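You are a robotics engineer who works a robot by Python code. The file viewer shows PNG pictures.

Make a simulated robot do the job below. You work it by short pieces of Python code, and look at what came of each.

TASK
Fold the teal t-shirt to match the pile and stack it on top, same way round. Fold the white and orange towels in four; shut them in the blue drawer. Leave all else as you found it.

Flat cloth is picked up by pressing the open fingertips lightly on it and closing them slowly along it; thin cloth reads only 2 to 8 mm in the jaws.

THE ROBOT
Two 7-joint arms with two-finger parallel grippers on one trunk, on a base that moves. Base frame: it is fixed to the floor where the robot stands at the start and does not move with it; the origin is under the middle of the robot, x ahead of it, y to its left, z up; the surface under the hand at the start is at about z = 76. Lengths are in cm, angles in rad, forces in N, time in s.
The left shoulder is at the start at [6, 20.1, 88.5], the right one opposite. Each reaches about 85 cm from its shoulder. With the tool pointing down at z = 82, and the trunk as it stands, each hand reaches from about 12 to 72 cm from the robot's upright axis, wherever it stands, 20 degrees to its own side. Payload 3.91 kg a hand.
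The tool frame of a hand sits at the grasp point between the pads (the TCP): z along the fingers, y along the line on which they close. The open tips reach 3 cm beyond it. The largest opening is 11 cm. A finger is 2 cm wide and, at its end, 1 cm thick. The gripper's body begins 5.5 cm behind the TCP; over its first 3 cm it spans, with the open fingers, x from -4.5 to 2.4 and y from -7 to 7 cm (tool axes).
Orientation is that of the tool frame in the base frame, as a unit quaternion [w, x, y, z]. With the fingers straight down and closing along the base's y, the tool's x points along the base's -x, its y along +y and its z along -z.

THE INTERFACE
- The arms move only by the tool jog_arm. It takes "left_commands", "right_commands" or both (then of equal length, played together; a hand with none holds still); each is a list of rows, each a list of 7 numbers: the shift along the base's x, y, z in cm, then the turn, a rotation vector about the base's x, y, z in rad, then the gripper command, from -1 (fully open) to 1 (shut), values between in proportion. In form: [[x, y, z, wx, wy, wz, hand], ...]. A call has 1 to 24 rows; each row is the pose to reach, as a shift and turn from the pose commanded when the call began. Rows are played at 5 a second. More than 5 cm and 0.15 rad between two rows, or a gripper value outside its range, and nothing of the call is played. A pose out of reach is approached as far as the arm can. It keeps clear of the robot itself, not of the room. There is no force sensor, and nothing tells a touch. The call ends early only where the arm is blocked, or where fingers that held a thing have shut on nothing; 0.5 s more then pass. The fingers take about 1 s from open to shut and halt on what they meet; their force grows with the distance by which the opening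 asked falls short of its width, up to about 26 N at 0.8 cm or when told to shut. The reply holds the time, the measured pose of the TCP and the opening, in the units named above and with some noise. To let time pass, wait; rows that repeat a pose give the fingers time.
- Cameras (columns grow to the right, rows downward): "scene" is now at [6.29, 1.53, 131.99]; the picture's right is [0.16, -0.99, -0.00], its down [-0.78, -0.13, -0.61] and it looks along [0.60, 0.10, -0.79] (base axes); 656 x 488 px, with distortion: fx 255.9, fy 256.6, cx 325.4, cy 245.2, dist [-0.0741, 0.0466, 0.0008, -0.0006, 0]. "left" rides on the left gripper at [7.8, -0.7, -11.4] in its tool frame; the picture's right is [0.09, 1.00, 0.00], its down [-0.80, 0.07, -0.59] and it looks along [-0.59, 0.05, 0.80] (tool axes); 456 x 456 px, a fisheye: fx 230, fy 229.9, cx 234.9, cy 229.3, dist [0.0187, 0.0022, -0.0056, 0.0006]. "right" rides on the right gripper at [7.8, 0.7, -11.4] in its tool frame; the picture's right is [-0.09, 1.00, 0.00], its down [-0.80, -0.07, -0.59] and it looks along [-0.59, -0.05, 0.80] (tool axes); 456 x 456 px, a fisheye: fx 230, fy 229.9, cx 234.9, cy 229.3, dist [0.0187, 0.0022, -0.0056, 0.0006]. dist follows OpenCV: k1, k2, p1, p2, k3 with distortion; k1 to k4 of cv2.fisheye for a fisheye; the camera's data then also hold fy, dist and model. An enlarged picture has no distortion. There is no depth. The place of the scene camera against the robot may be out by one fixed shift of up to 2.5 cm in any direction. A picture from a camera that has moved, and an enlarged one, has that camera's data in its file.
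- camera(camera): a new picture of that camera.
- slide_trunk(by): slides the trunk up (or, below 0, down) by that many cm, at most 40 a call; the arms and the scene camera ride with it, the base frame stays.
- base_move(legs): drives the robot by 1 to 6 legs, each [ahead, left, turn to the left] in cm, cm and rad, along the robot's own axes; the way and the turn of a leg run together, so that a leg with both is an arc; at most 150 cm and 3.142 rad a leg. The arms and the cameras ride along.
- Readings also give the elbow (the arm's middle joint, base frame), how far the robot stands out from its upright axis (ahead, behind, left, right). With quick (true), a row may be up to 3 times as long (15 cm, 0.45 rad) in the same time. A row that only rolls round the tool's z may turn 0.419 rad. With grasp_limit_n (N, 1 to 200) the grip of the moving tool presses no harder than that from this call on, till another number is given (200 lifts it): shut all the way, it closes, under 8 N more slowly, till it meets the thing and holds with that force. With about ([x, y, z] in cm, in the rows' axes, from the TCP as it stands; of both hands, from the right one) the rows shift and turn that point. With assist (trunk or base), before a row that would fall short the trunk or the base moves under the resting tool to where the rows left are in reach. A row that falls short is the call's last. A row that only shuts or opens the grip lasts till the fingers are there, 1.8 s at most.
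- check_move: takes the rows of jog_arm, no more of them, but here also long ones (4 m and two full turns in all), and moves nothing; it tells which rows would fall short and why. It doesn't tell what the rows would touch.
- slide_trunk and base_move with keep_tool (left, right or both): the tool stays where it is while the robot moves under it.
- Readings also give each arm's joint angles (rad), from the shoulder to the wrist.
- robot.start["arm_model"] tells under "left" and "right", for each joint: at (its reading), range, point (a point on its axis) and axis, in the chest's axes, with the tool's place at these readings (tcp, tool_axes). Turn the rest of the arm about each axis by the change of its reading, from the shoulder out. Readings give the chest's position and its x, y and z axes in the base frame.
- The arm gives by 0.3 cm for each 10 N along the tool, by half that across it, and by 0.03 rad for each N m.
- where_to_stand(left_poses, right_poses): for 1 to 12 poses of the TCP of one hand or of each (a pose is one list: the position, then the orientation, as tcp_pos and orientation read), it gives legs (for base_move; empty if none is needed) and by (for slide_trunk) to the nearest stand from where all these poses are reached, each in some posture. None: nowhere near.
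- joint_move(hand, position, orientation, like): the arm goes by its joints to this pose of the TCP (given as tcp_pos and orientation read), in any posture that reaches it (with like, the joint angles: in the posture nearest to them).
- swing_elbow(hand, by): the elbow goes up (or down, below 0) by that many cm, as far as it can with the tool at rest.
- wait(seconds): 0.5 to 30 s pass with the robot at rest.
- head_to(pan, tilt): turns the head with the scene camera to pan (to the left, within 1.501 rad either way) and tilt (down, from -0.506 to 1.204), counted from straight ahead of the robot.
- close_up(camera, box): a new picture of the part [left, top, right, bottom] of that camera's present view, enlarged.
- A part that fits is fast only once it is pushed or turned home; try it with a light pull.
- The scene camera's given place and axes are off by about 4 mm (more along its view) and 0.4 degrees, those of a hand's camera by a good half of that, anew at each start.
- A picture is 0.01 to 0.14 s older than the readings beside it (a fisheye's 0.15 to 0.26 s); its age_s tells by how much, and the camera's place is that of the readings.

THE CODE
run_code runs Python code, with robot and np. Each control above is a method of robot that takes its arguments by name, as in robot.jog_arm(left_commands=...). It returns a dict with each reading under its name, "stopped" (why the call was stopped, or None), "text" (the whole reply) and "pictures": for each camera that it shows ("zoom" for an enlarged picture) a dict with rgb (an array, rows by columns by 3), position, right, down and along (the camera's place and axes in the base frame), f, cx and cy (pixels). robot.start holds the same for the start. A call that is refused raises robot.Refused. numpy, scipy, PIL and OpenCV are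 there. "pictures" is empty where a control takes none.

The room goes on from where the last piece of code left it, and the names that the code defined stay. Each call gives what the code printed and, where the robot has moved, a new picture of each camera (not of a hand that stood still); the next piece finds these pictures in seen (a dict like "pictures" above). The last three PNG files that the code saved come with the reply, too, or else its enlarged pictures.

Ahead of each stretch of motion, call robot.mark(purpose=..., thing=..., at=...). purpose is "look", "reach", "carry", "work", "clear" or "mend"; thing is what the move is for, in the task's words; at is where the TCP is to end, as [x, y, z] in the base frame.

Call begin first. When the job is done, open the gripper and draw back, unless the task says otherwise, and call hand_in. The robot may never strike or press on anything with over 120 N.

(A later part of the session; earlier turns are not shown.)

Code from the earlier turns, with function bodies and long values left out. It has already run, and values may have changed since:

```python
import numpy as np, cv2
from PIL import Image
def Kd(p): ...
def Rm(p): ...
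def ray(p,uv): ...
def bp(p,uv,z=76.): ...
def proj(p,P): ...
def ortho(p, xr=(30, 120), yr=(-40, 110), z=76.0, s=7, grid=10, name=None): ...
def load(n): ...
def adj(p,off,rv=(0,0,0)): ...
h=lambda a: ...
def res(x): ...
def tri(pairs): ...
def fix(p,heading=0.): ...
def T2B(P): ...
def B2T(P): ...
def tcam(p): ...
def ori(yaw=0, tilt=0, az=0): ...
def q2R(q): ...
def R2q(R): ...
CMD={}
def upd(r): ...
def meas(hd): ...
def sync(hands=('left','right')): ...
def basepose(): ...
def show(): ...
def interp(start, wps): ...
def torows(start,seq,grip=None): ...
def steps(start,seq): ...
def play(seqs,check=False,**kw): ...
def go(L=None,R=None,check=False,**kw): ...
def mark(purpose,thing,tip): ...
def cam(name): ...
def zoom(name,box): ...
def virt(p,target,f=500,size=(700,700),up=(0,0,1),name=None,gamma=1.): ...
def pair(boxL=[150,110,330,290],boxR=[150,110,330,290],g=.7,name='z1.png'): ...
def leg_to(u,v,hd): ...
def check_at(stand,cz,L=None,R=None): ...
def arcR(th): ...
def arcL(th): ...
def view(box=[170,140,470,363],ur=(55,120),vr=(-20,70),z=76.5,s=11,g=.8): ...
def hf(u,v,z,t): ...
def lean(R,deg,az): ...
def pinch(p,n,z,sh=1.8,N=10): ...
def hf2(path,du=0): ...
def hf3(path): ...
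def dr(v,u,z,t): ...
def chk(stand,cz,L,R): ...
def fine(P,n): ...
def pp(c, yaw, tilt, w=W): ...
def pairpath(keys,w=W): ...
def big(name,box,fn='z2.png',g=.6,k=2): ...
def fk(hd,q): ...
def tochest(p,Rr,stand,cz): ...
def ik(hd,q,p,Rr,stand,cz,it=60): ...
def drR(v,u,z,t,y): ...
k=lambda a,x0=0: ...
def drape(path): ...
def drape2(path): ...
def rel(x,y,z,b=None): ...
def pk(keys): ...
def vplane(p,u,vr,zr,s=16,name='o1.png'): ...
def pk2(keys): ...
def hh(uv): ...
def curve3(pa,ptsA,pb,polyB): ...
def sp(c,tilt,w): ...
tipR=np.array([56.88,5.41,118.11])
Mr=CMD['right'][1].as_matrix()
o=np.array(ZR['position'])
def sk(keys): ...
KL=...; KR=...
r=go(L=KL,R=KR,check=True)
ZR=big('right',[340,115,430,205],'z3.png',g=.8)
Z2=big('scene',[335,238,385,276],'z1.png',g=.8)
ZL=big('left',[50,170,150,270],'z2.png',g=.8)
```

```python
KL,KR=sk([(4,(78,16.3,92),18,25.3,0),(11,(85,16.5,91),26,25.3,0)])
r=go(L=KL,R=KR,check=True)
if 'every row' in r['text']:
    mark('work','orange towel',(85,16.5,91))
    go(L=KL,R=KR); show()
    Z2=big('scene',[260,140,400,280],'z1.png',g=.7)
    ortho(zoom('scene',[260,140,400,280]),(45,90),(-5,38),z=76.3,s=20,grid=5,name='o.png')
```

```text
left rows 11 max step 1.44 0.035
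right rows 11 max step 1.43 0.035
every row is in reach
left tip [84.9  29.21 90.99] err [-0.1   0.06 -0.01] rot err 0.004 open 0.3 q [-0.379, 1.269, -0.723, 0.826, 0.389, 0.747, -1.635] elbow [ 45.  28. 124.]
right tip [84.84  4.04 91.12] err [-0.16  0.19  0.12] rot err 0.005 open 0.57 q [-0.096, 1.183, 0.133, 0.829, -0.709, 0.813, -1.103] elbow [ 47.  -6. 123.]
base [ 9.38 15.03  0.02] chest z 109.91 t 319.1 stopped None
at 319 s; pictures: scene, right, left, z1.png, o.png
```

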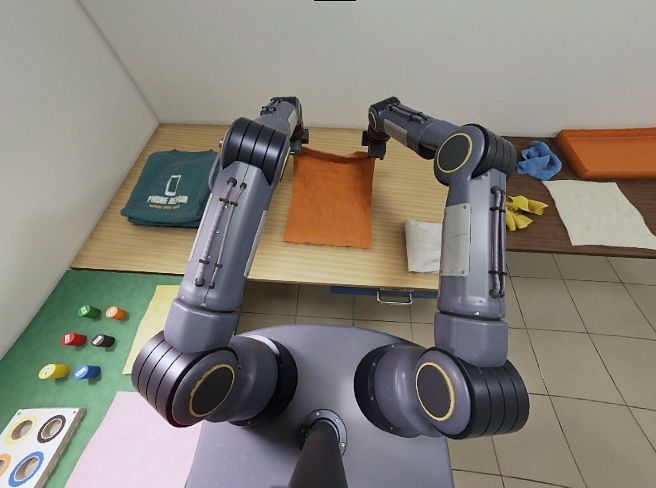

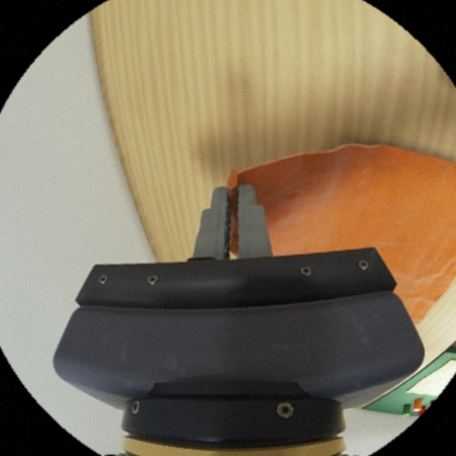

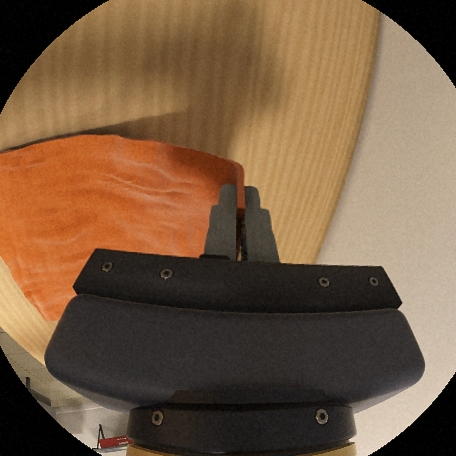

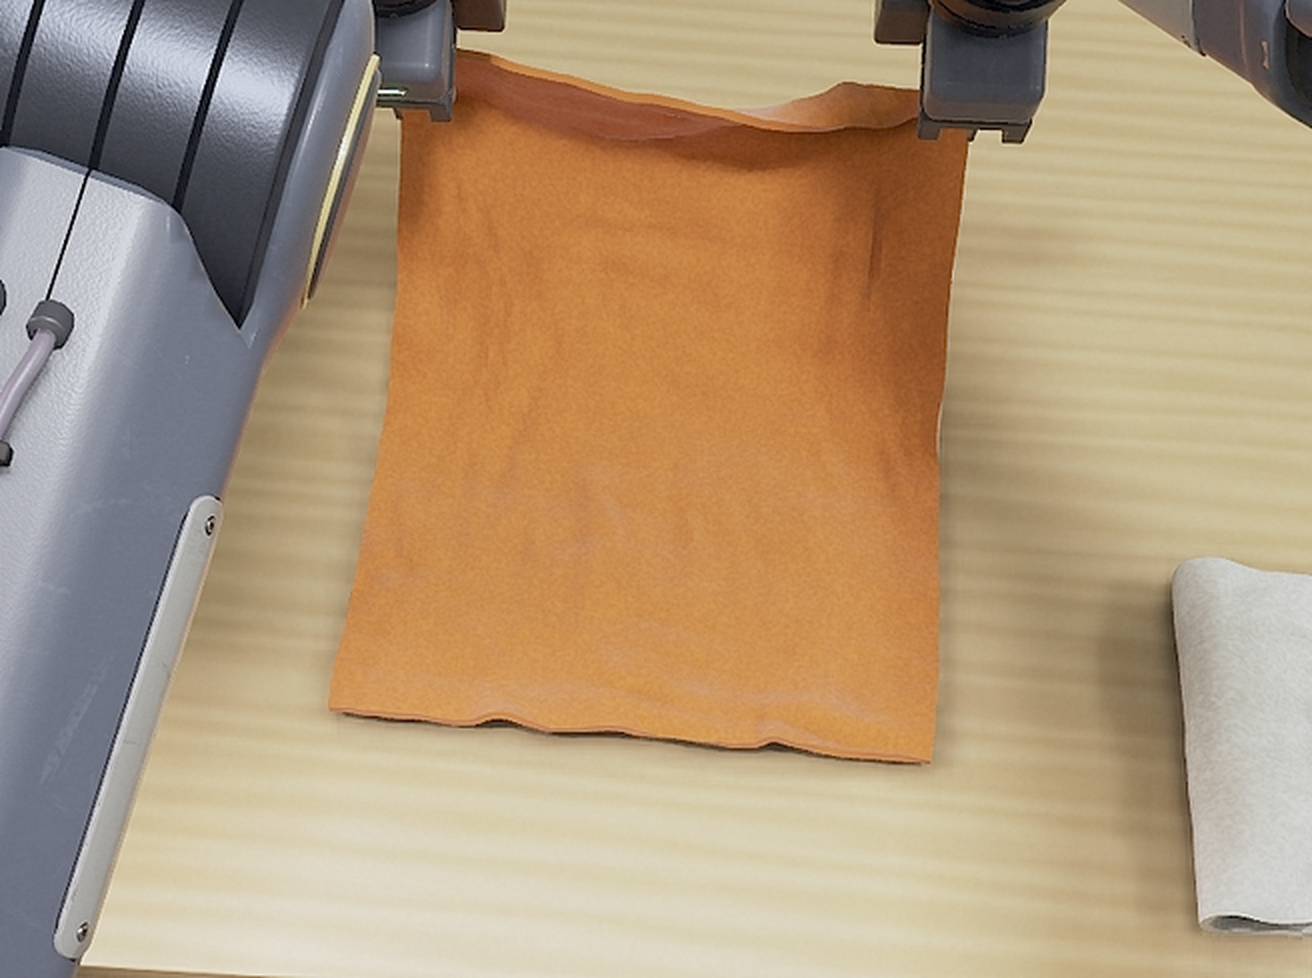

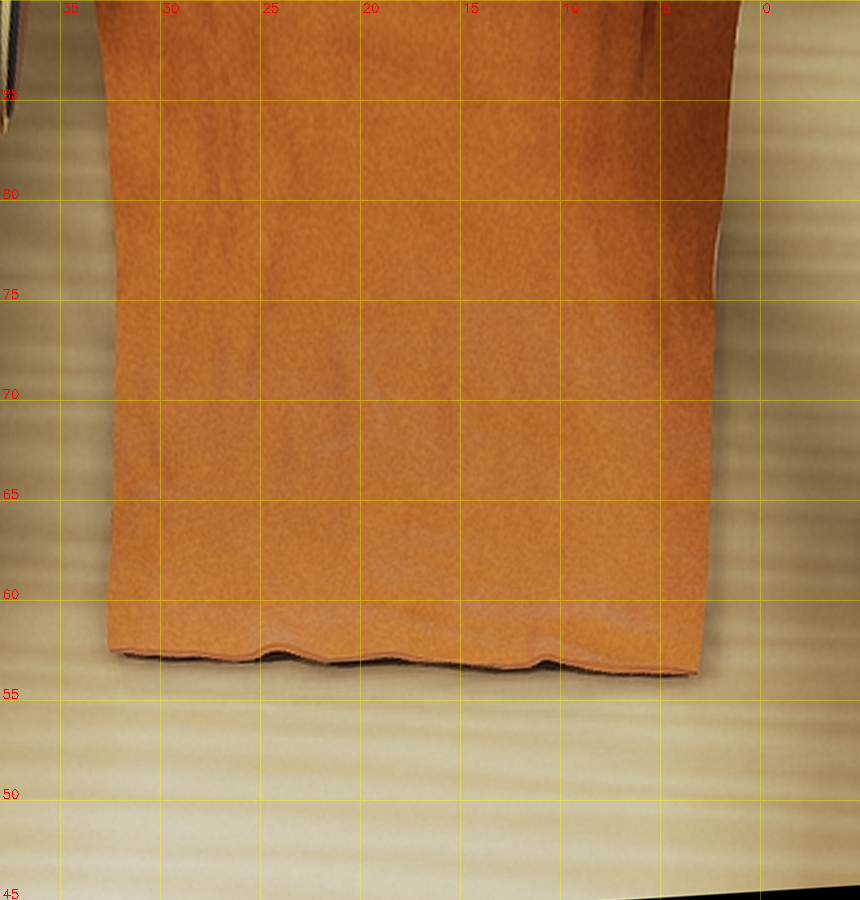

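```python
a=ortho(cam('left'),(50,90),(20,40),z=76.3,s=20,grid=5); b=ortho(cam('right'),(50,90),(-5,15),z=76.3,s=20,grid=5)
Image.fromarray(np.hstack([a,b])).save('o.png')
```

```text
at 319 s; pictures: o.png
```

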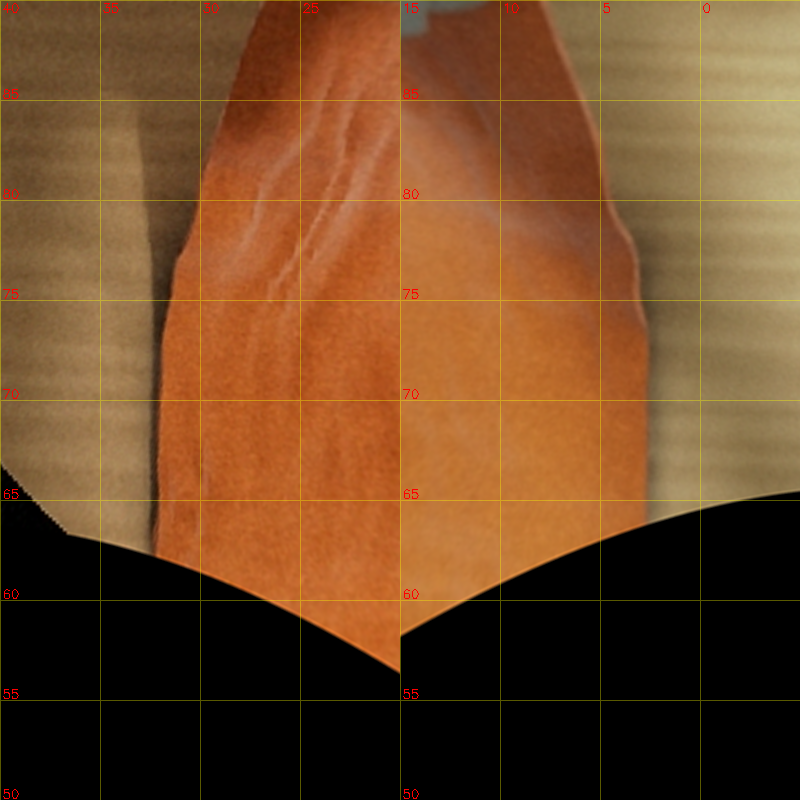

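```python
KL,KR=sk([(6,(75.2,17.7,95.8),25,25.8,0),(11,(68.5,18.1,89.3),33,26.1,0),(15,(63.2,18.2,84),40,26.1,0),(19,(60.0,18.2,80.4),44,26.1,0)])
KL=[(t,p+[0.5,0,0],R_,g) for t,p,R_,g in KL]; KR=[(t,p-[0.4,0,0],R_,g) for t,p,R_,g in KR]
r=go(L=KL,R=KR,check=True)
if 'every row' in r['text']:
    mark('work','orange towel',(60,18.2,80.4))
    go(L=KL,R=KR); show()
    Z2=big('scene',[260,160,400,280],'z1.png',g=.7)
    pair([130,70,370,310],[100,70,340,310],g=.8,name='z2.png')
    a=ortho(cam('left'),(50,85),(20,40),z=76.5,s=20,grid=5); b=ortho(cam('right'),(50,85),(-5,15),z=76.5,s=20,grid=5)
    Image.fromarray(np.hstack([a,b])).save('o.png')
```

```text
left rows 19 max step 2.39 0.031
right rows 19 max step 2.53 0.031
every row is in reach
left tip [60.42 31.37 80.41] err [-0.08  0.12  0.01] rot err 0.002 open 0.3 q [-0.173, 1.023, -0.197, 2.126, 0.244, -0.773, -1.836] elbow [ 43.  37. 128.]
right tip [59.49  5.3  80.5 ] err [-0.11  0.15  0.1 ] rot err 0.005 open 0.57 q [-1.131, 1.653, -1.037, 2.121, -0.312, -0.7, -0.211] elbow [ 29.  25. 118.]
base [ 9.38 15.03  0.02] chest z 109.83 t 324.4 stopped None
at 324 s; pictures: scene, right, left, z1.png, z2.png, o.png
```

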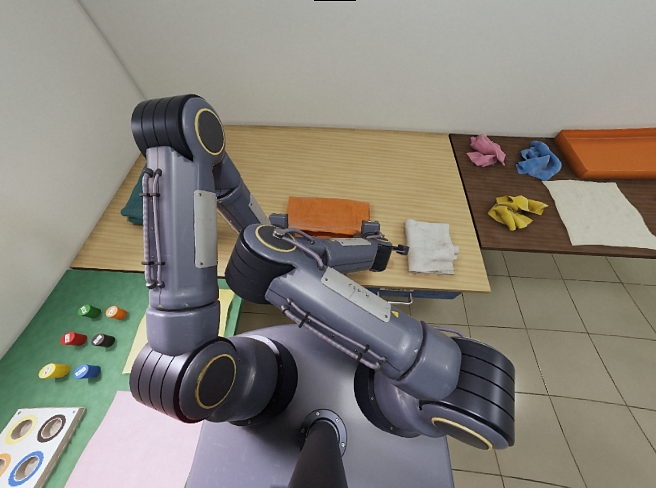

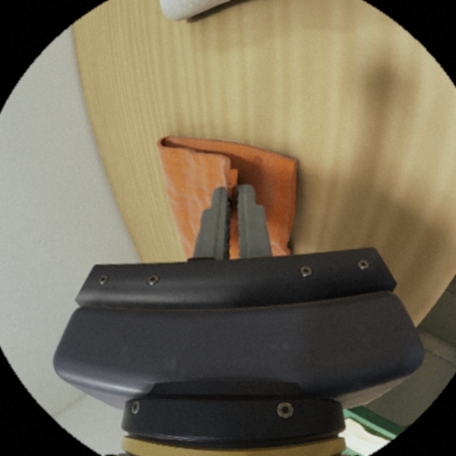

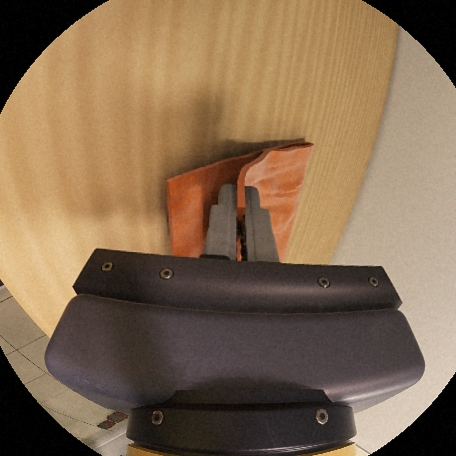

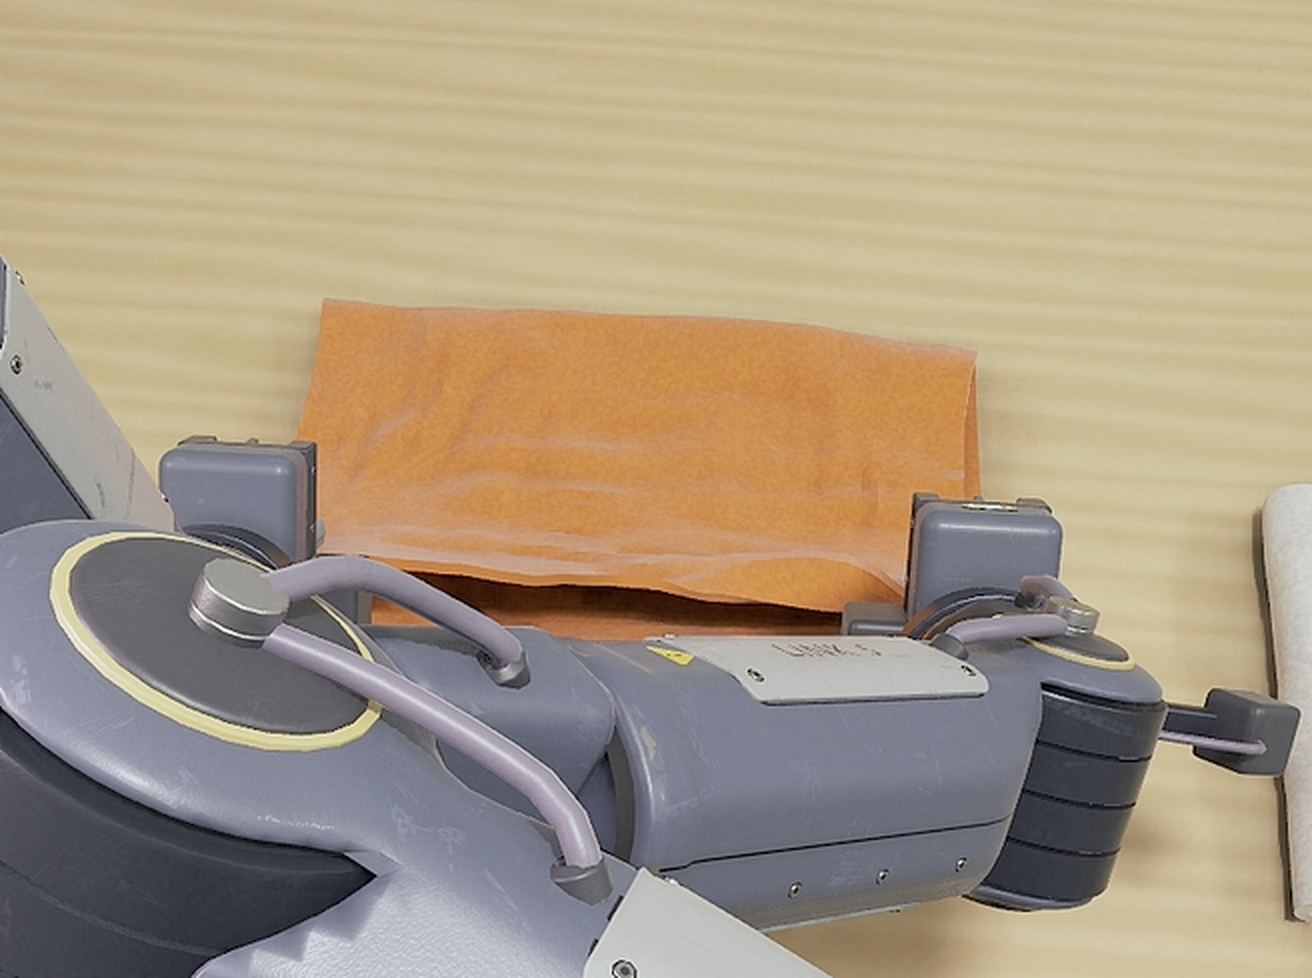

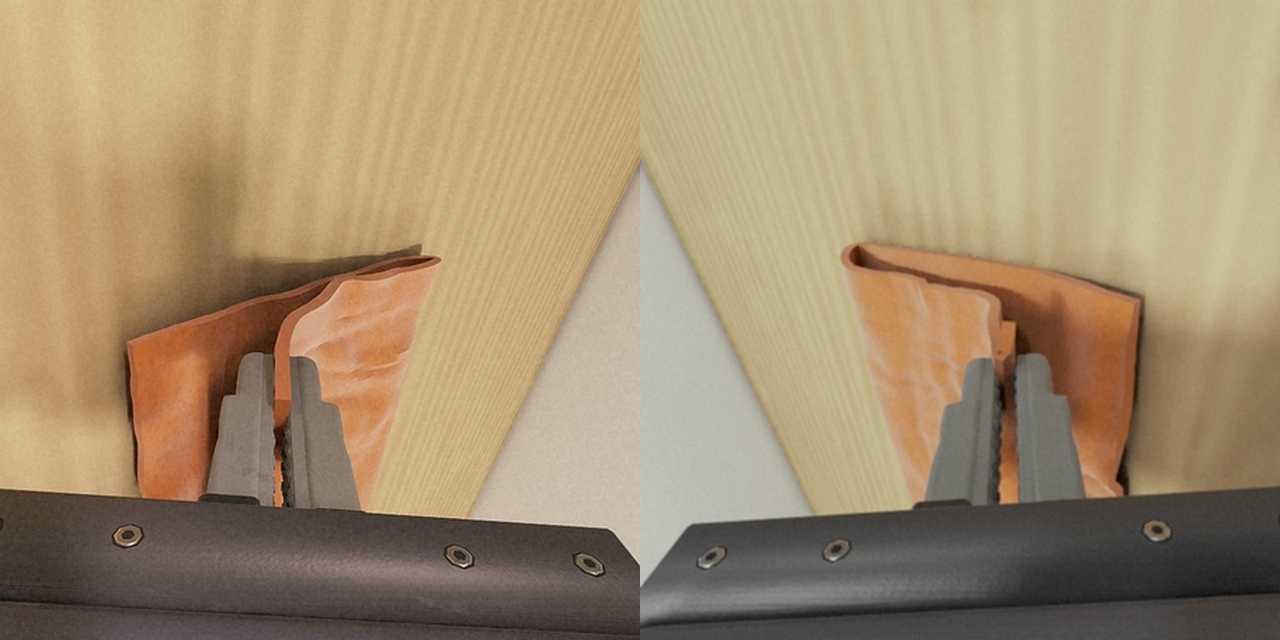

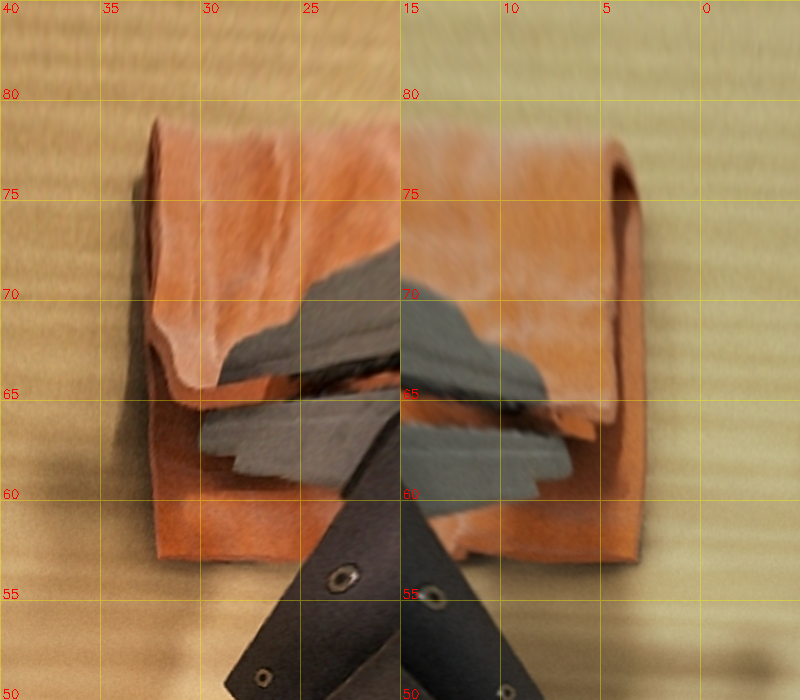

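```python
ZL=big('left',[155,110,325,280],'z2.png',g=.8)
ZR=big('right',[145,110,315,280],'z3.png',g=.8)
print(ZL['position'],ZR['position'])
```

```text
[49.86 39.15 90.3 ] [49.04 -2.51 90.35]
at 324 s; pictures: z2.png, z3.png
```

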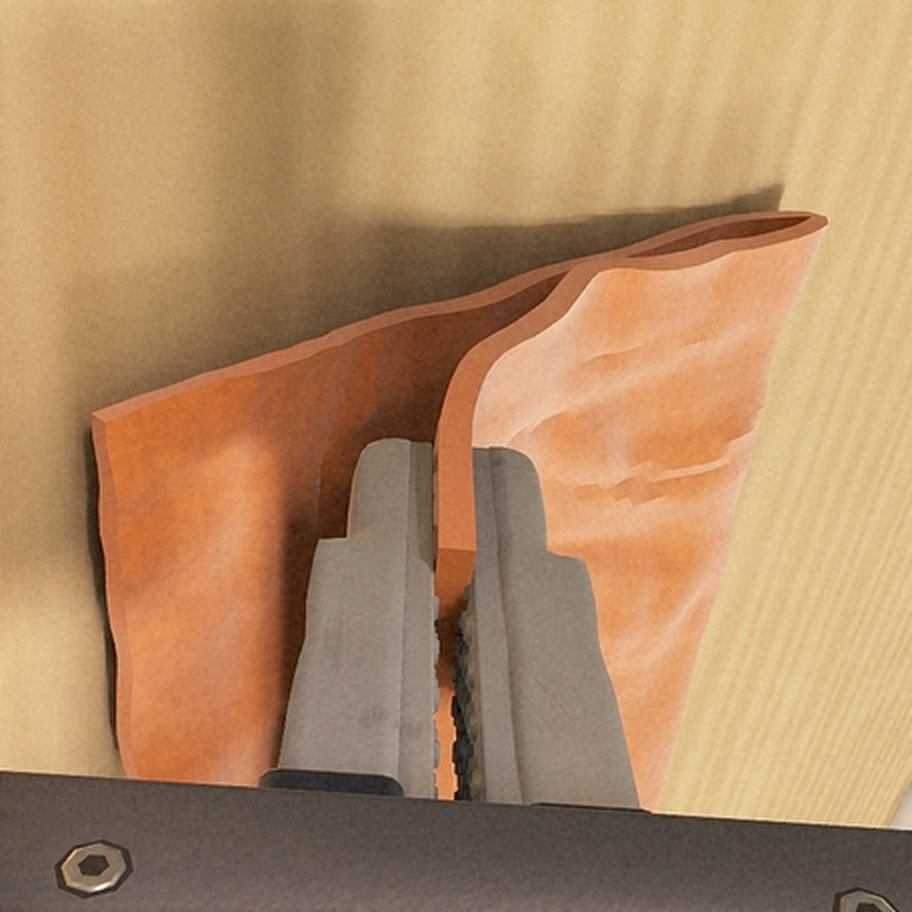

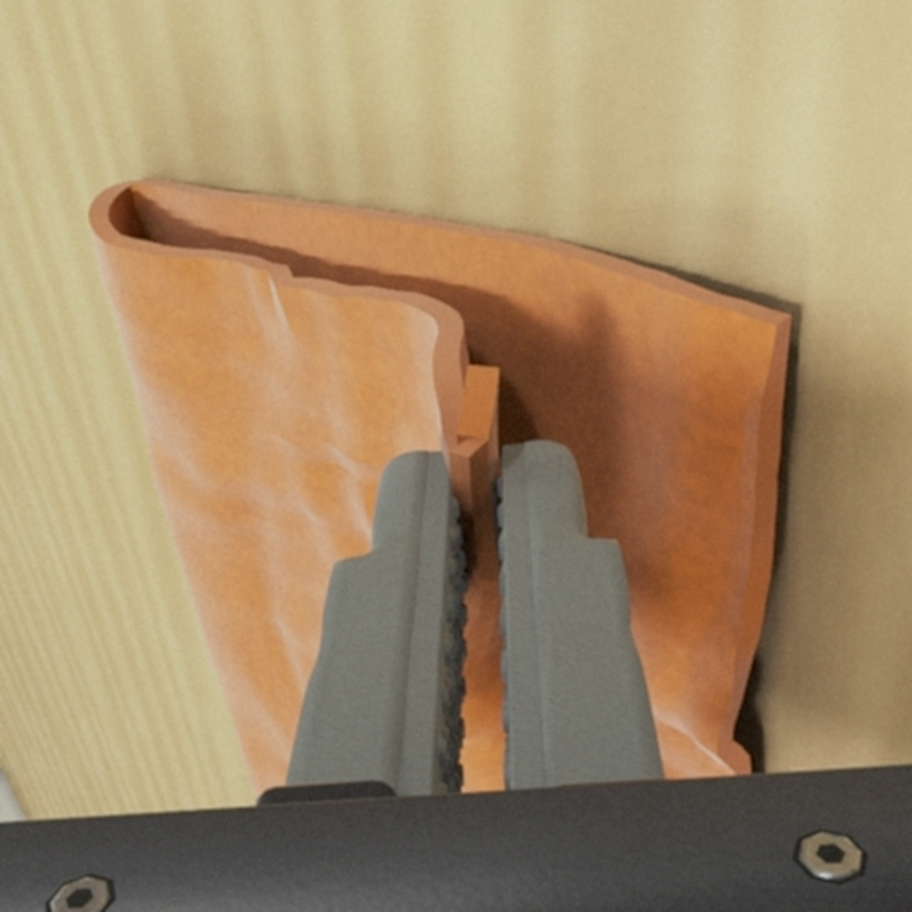

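```python
RL=ori(-90,46,0); RR=ori(90,46,0)
KL=[(4,[60.9,31.3,78.7],RL,0),(5,None,None,0),(8,[60.7,31.3,78.9],None,3.0),(9,None,None,3.0),(13,[56.2,31.3,80.0],None,3.0),(18,[54,31.3,87],ori(-90,30,0),4.4)]
KR=[(4,[60.2,5.2,78.8],RR,0),(5,None,None,0),(8,[60.0,5.2,79.0],None,3.2),(9,None,None,3.2),(13,[55.8,5.2,80.1],None,3.2),(18,[55,5.2,87],ori(90,22,0),4.4)]
r=go(L=KL,R=KR,check=True)
if 'every row' in r['text']:
    mark('work','orange towel',(60.5,18.2,78.7))
    go(L=KL[:2],R=KR[:2])
    mark('clear','orange towel',(55,18.2,87))
    go(L=[(t-5,*k) for t,*k in KL[2:]],R=[(t-5,*k) for t,*k in KR[2:]]); show()
    Z2=big('scene',[260,160,400,280],'z1.png',g=.7)
    a=ortho(cam('left'),(50,85),(15,40),z=76.8,s=20,grid=5); b=ortho(cam('right'),(50,85),(-5,20),z=76.8,s=20,grid=5)
    Image.fromarray(np.hstack([a,b])).save('o.png')
```

```text
left rows 18 max step 2.04 0.056
right rows 18 max step 2.03 0.084
every row is in reach
left tip [53.91 31.38 87.04] err [-0.09  0.08  0.04] rot err 0.002 open 4.41 q [-0.084, 0.656, 0.037, 2.278, 0.894, -0.482, -2.508] elbow [ 35.  43. 136.]
right tip [54.91  5.26 87.14] err [-0.09  0.06  0.14] rot err 0.006 open 4.47 q [-0.642, 0.771, -0.431, 2.11, -1.246, 0.161, -0.038] elbow [ 34.   0. 138.]
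base [ 9.38 15.02  0.02] chest z 109.91 t 330.4 stopped None
at 330 s; pictures: scene, right, left, z1.png, o.png
```

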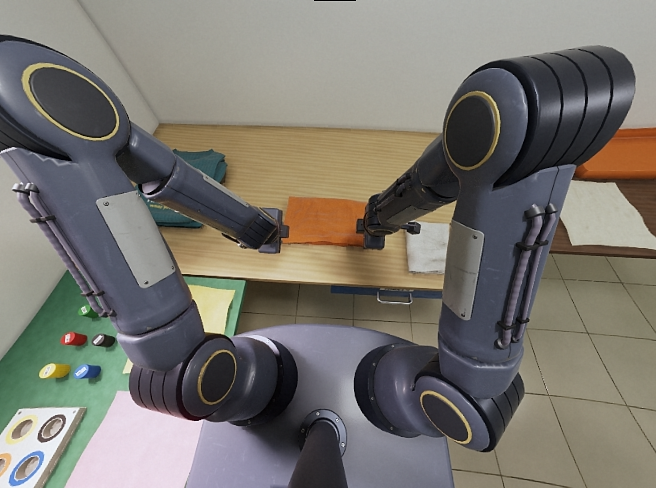

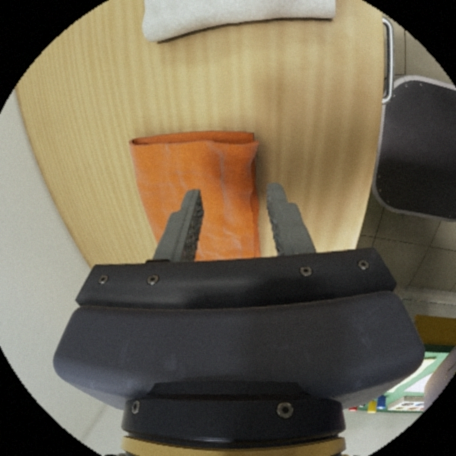

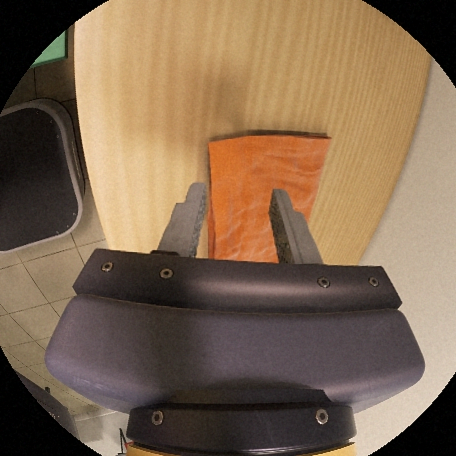

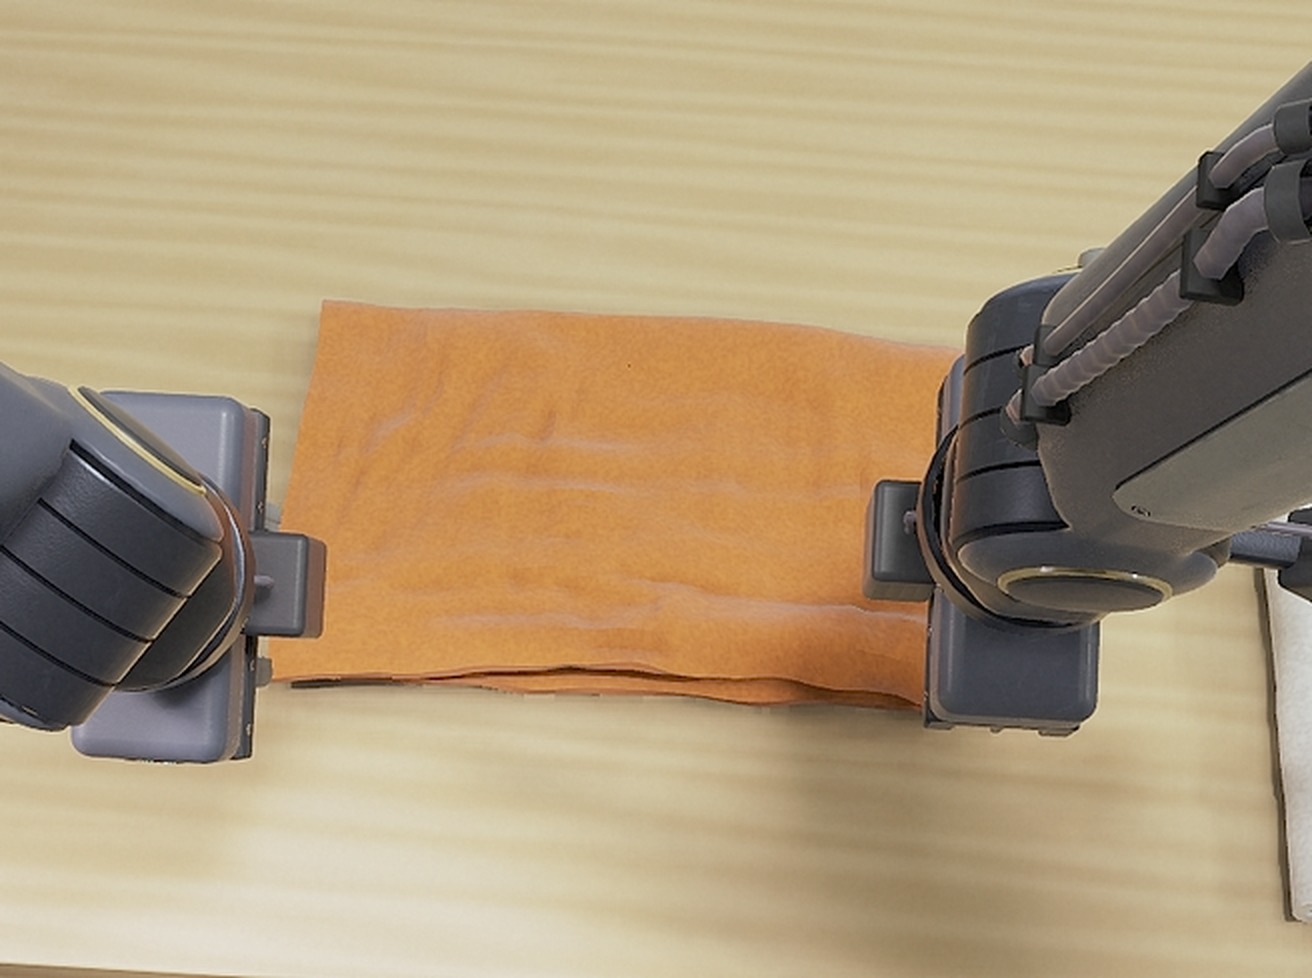

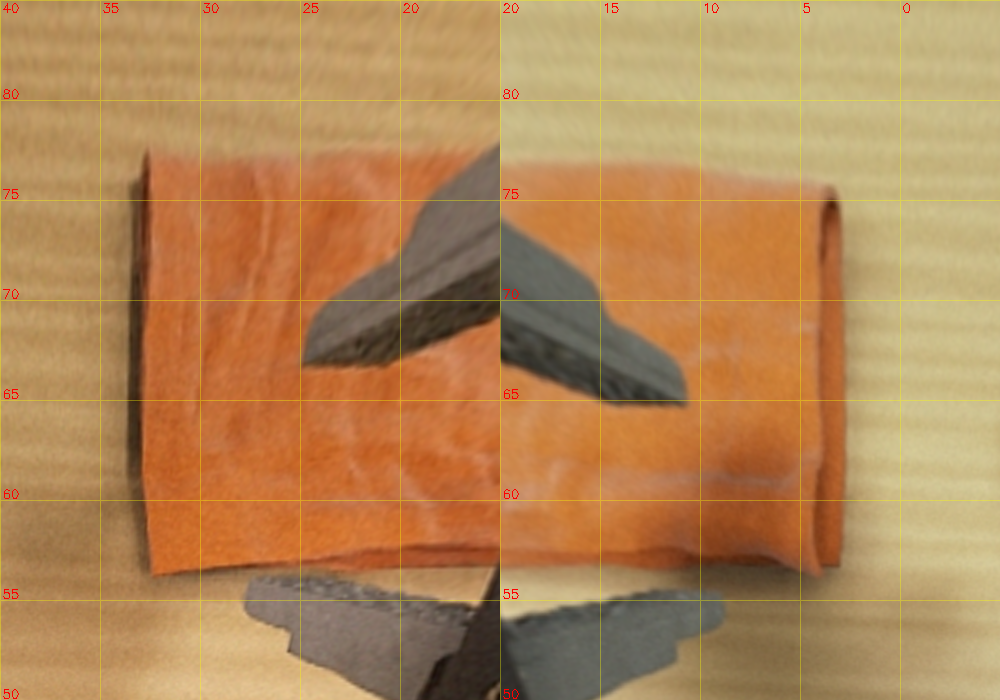

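```python
pair([190,110,350,270],[190,105,290,205],g=.8,name='z2.png')
def two(v,z,tilt,un=59.2,uf=73.8,yr=180,ln=14,lf=8):
    # left = near hand, right = far hand; tilt>0: fingers lean toward +v
    return ([un,v,z],lean(ori(0,tilt,90),ln,0)),([uf,v,z],lean(ori(yr,tilt,90),lf,180))
pth=[(31,84,0),(31,76.2,-3),(29,82,0),(19,90,15),(10,83,35),(5.5,79,42)]
b=basepose()
for yr,ln,lf in [(180,14,8),(180,20,0),(0,25,0),(0,30,0)]:
    Ls=[two(*p,yr=yr,ln=ln,lf=lf)[0] for p in pth]; Rs=[([66,15,90],ori(130 if yr==180 else 45))]+[two(*p,yr=yr,ln=ln,lf=lf)[1] for p in pth]
    print(yr,ln,lf,chk(b,109.9,[Ls[0]]+Ls,Rs))
```

```text
180 14 8 l:5 the arm would meet the other arm 5.7 | r:2, 3, 4, 5, 7 joint 4 at its end (1 is at the  6.4
180 20 0 r:2, 3, 4 joint 4 at its end (1 is at the  4.1
0 25 0 r:2, 3, 4 joint 4 at its end (1 is at the  4.0
0 30 0 r:2, 3, 4 joint 4 at its end (1 is at the  4.0
at 330 s; pictures: scene, z2.png
```

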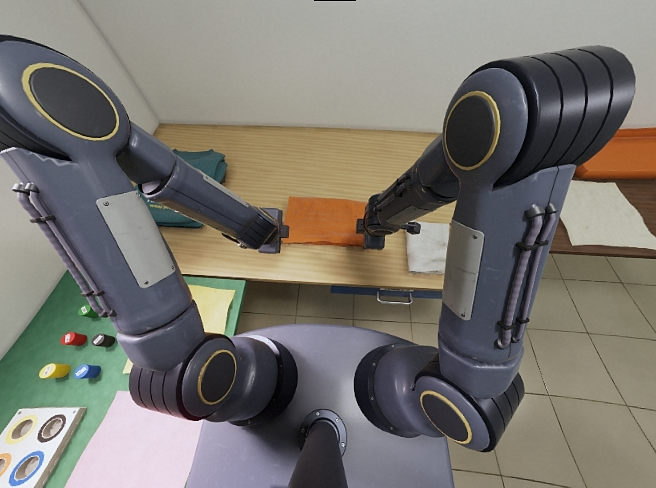

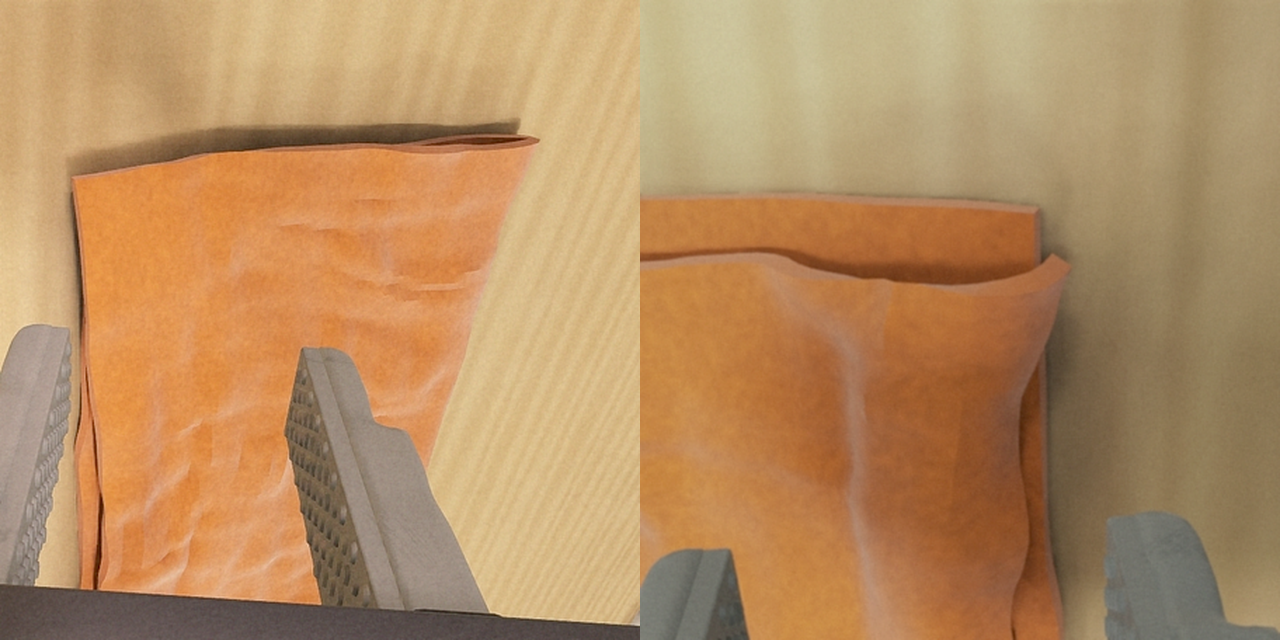

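```python
pth=[(31,84,0),(31,76.2,-3),(29,82,0),(24,87,8),(19,90,15),(14,87,25),(10,83,35),(5.5,79,42),(1,80.5,42)]
for st in [(16,18,0),(17,16,0),(18,20,0)]:
  for yr,ln,lf in [(180,14,0),(180,20,0),(0,20,0),(0,25,0)]:
    Ls=[two(*p,yr=yr,ln=ln,lf=lf)[0] for p in pth]; Rs=[([70,15,90],ori(130 if yr==180 else 45))]+[two(*p,yr=yr,ln=ln,lf=lf)[1] for p in pth]
    print(st,yr,ln,lf,chk(st,109.9,[Ls[0]]+Ls,Rs))
```

```text
(16, 18, 0) 180 14 0 OK
(16, 18, 0) 180 20 0 OK
(16, 18, 0) 0 20 0 OK
(16, 18, 0) 0 25 0 OK
(17, 16, 0) 180 14 0 OK
(17, 16, 0) 180 20 0 OK
(17, 16, 0) 0 20 0 OK
(17, 16, 0) 0 25 0 OK
(18, 20, 0) 180 14 0 OK
(18, 20, 0) 180 20 0 OK
(18, 20, 0) 0 20 0 OK
(18, 20, 0) 0 25 0 OK
at 330 s; pictures: scene
```

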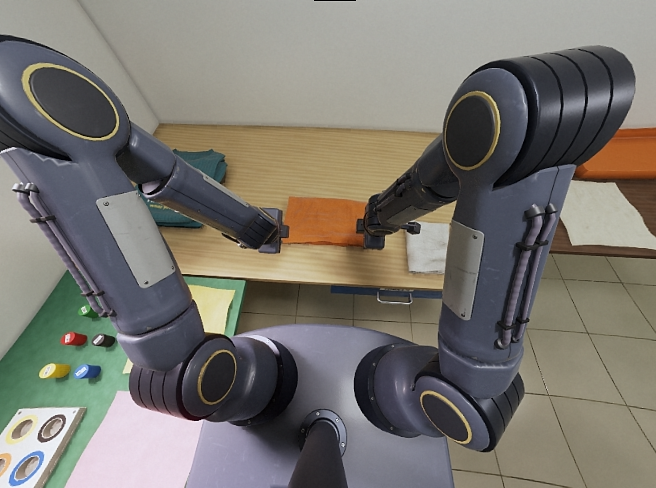

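```python
mark('reach','orange towel',(73.8,30.8,81))
r=robot.base_move(legs=[leg_to(17,16,0.0)]); upd(r); sync(); print(r['stopped'])
def two(v,z,tilt,un=59.2,uf=73.8,ln=14):
    return (np.array([un,v,z]),lean(ori(0,tilt,90),ln,0)),(np.array([uf,v,z]),ori(180,tilt,90))
l,r_=two(30.8,81,-4)
KL=[(6,[58.5,31.5,86],ori(-45,20,0),4.6),(13,l[0],l[1],4.6)]
KR=[(7,[72,17,88],ori(135,8,0),4.6),(13,[73.8,28,85],ori(172,0,0),4.6),(16,r_[0],r_[1],4.6)]
r=go(L=KL,R=KR,check=True)
if 'every row' in r['text']:
    go(L=KL,R=KR); show()
    a=ortho(cam('left'),(50,85),(20,40),z=76.7,s=22,grid=5); b=ortho(cam('right'),(50,85),(20,40),z=76.7,s=22,grid=5)
    Image.fromarray(np.hstack([a,b])).save('o.png')
```

```text
None
left rows 16 max step 1.03 0.137
right rows 16 max step 2.56 0.120
every row is in reach
left tip [59.21 30.87 81.03] err [0.01 0.07 0.03] rot err 0.006 open 4.71 q [0.07, 0.799, 0.136, 2.138, 1.457, -0.377, -1.534] elbow [ 47.  46. 131.]
right tip [73.77 30.87 80.94] err [-0.03  0.07 -0.06] rot err 0.003 open 4.47 q [-0.463, 1.634, 0.45, 0.513, -0.848, 1.347, -2.313] elbow [ 53.  11. 113.]
base [16.69 16.32 -0.01] chest z 109.84 t 335.7 stopped None
at 336 s; pictures: scene, right, left, o.png
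```

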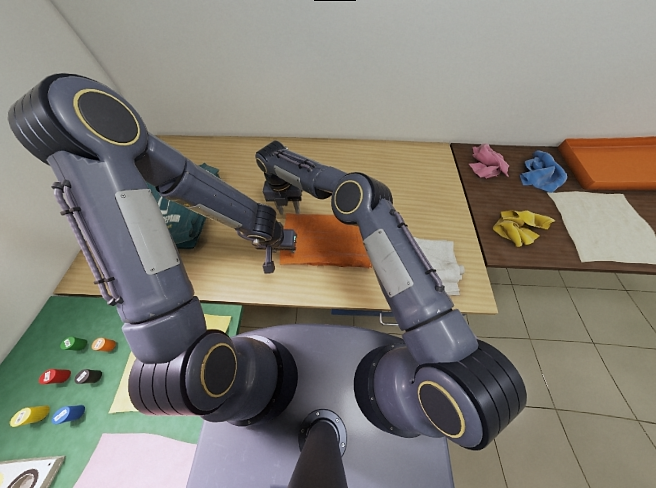

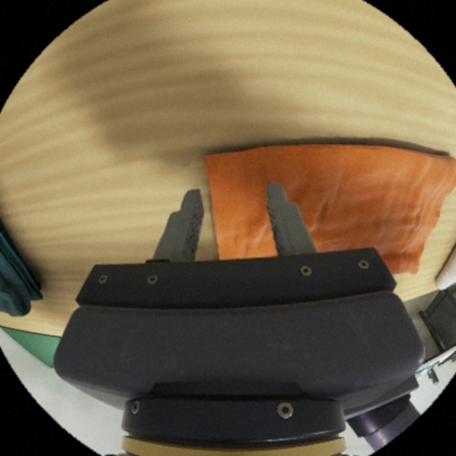

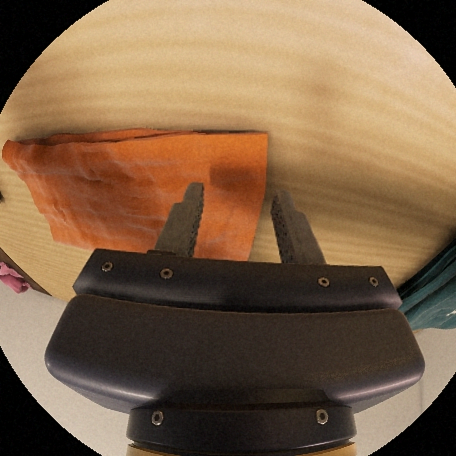

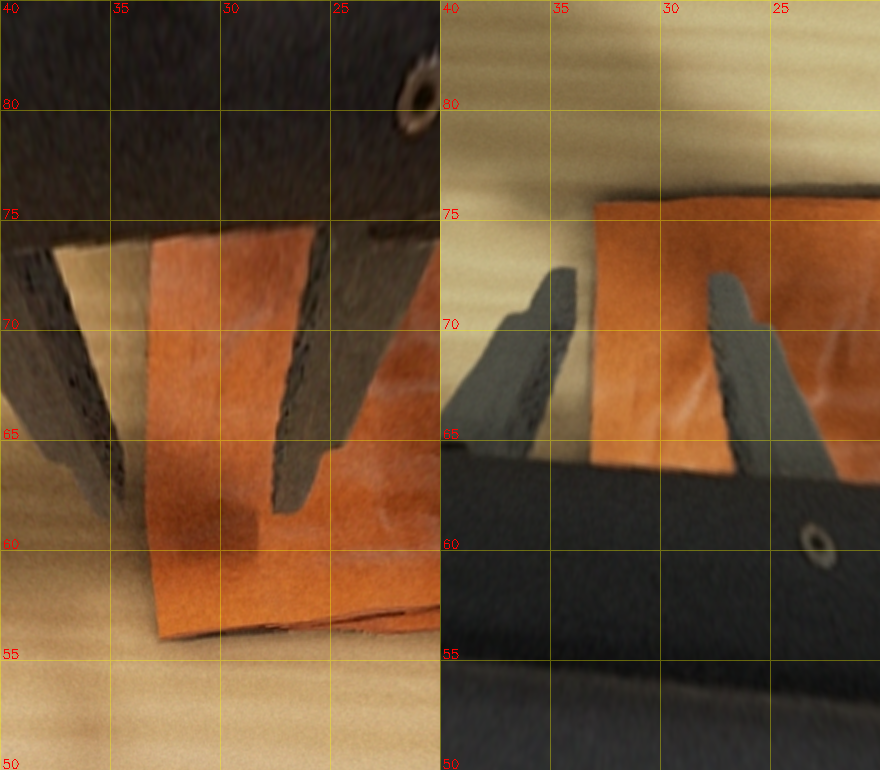

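```python
pn=np.array([58.8,31.45]); pf=np.array([73.2,31.3]); n=np.array([0,-1.])
mark('reach','orange towel',(73.2,31.3,76))
go(L=[(3,[*pn,77.5],None,None),(5,[*pn,76.25],None,None)],R=[(3,[*pf,77.5],None,None),(5,[*pf,76.0],None,None)])
show()
pair([150,110,330,290],[150,110,330,290],g=.8,name='z2.png')
```

```text
left tip [58.81 31.45 76.52] err [0.01 0.   0.27] rot err 0.005 open 4.71 q [0.166, 0.941, 0.155, 2.11, 1.124, -0.41, -1.281] elbow [ 50.  47. 127.]
right tip [73.24 31.36 76.35] err [0.04 0.06 0.35] rot err 0.007 open 4.47 q [-0.468, 1.737, 0.433, 0.442, -0.852, 1.3, -2.32] elbow [ 53.  12. 110.]
base [16.69 16.32 -0.01] chest z 109.88 t 337.3 stopped None
at 337 s; pictures: scene, right, left, z2.png
```

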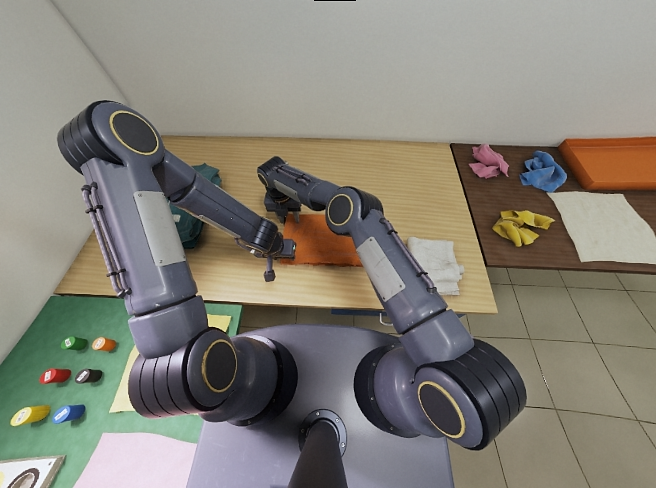

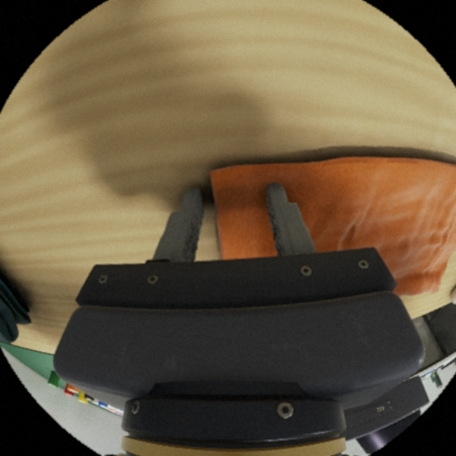

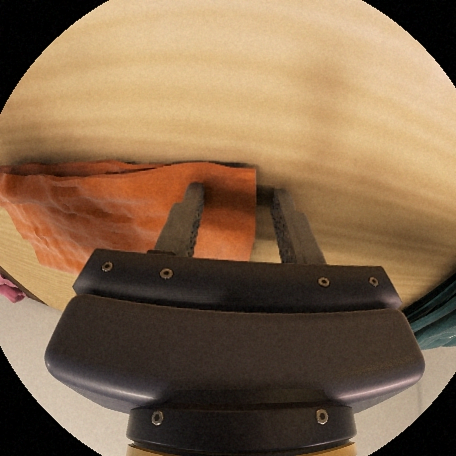

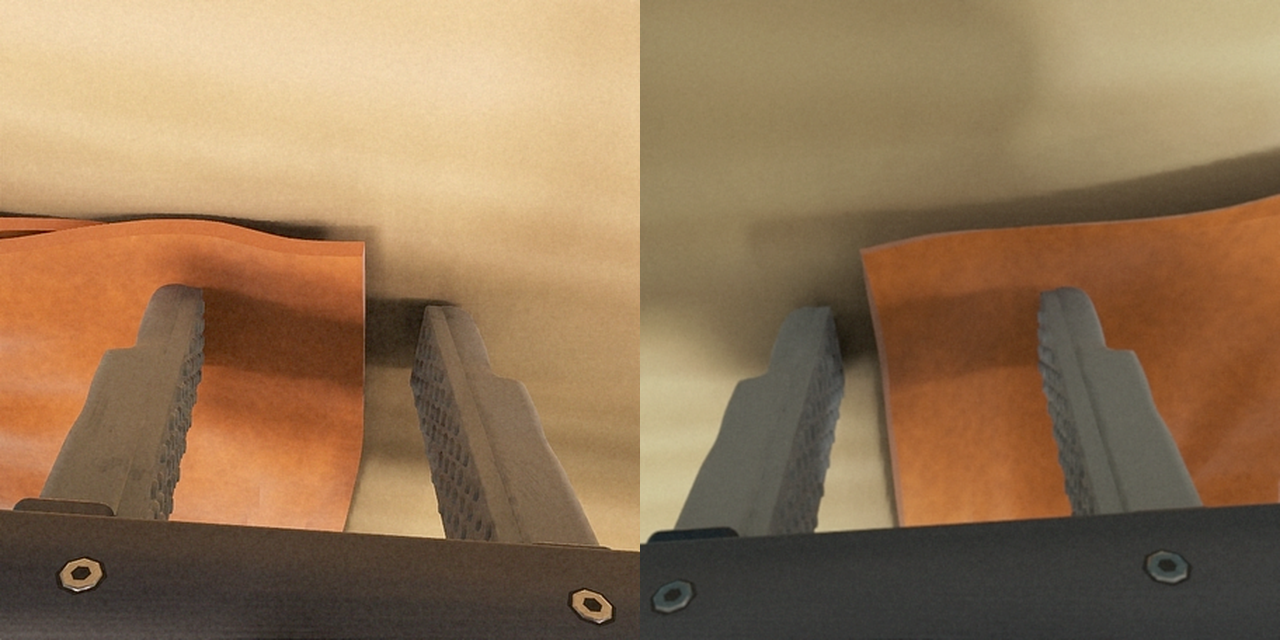

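```python
mark('work','orange towel',(73.2,27.5,81))
l,r_=two(27.3,81,0,un=58.8,uf=73.2)
KL=pinch(pn,n,76.2,sh=1.8)+[(17,l[0],l[1],0)]; KR=pinch(pf,n,75.95,sh=1.8)+[(17,r_[0],r_[1],0)]
go(L=KL,R=KR); show()
pair([130,100,330,300],[130,100,330,300],g=.8,name='z2.png')
Z2=big('scene',[250,180,390,285],'z1.png',g=.7)
```

```text
left tip [58.79 27.27 81.02] err [-0.01 -0.03  0.02] rot err 0.004 open 0.72 q [-0.033, 0.866, 0.195, 2.119, 1.482, -0.522, -1.421] elbow [ 49.  43. 131.]
right tip [73.15 27.27 81.  ] err [-0.05 -0.03  0.  ] rot err 0.003 open 1.2 q [-0.333, 1.477, 0.442, 0.834, -0.84, 1.176, -2.264] elbow [ 55.   5. 117.]
base [16.69 16.3  -0.01] chest z 109.82 t 341.1 stopped None
at 341 s; pictures: scene, right, left, z2.png, z1.png
```

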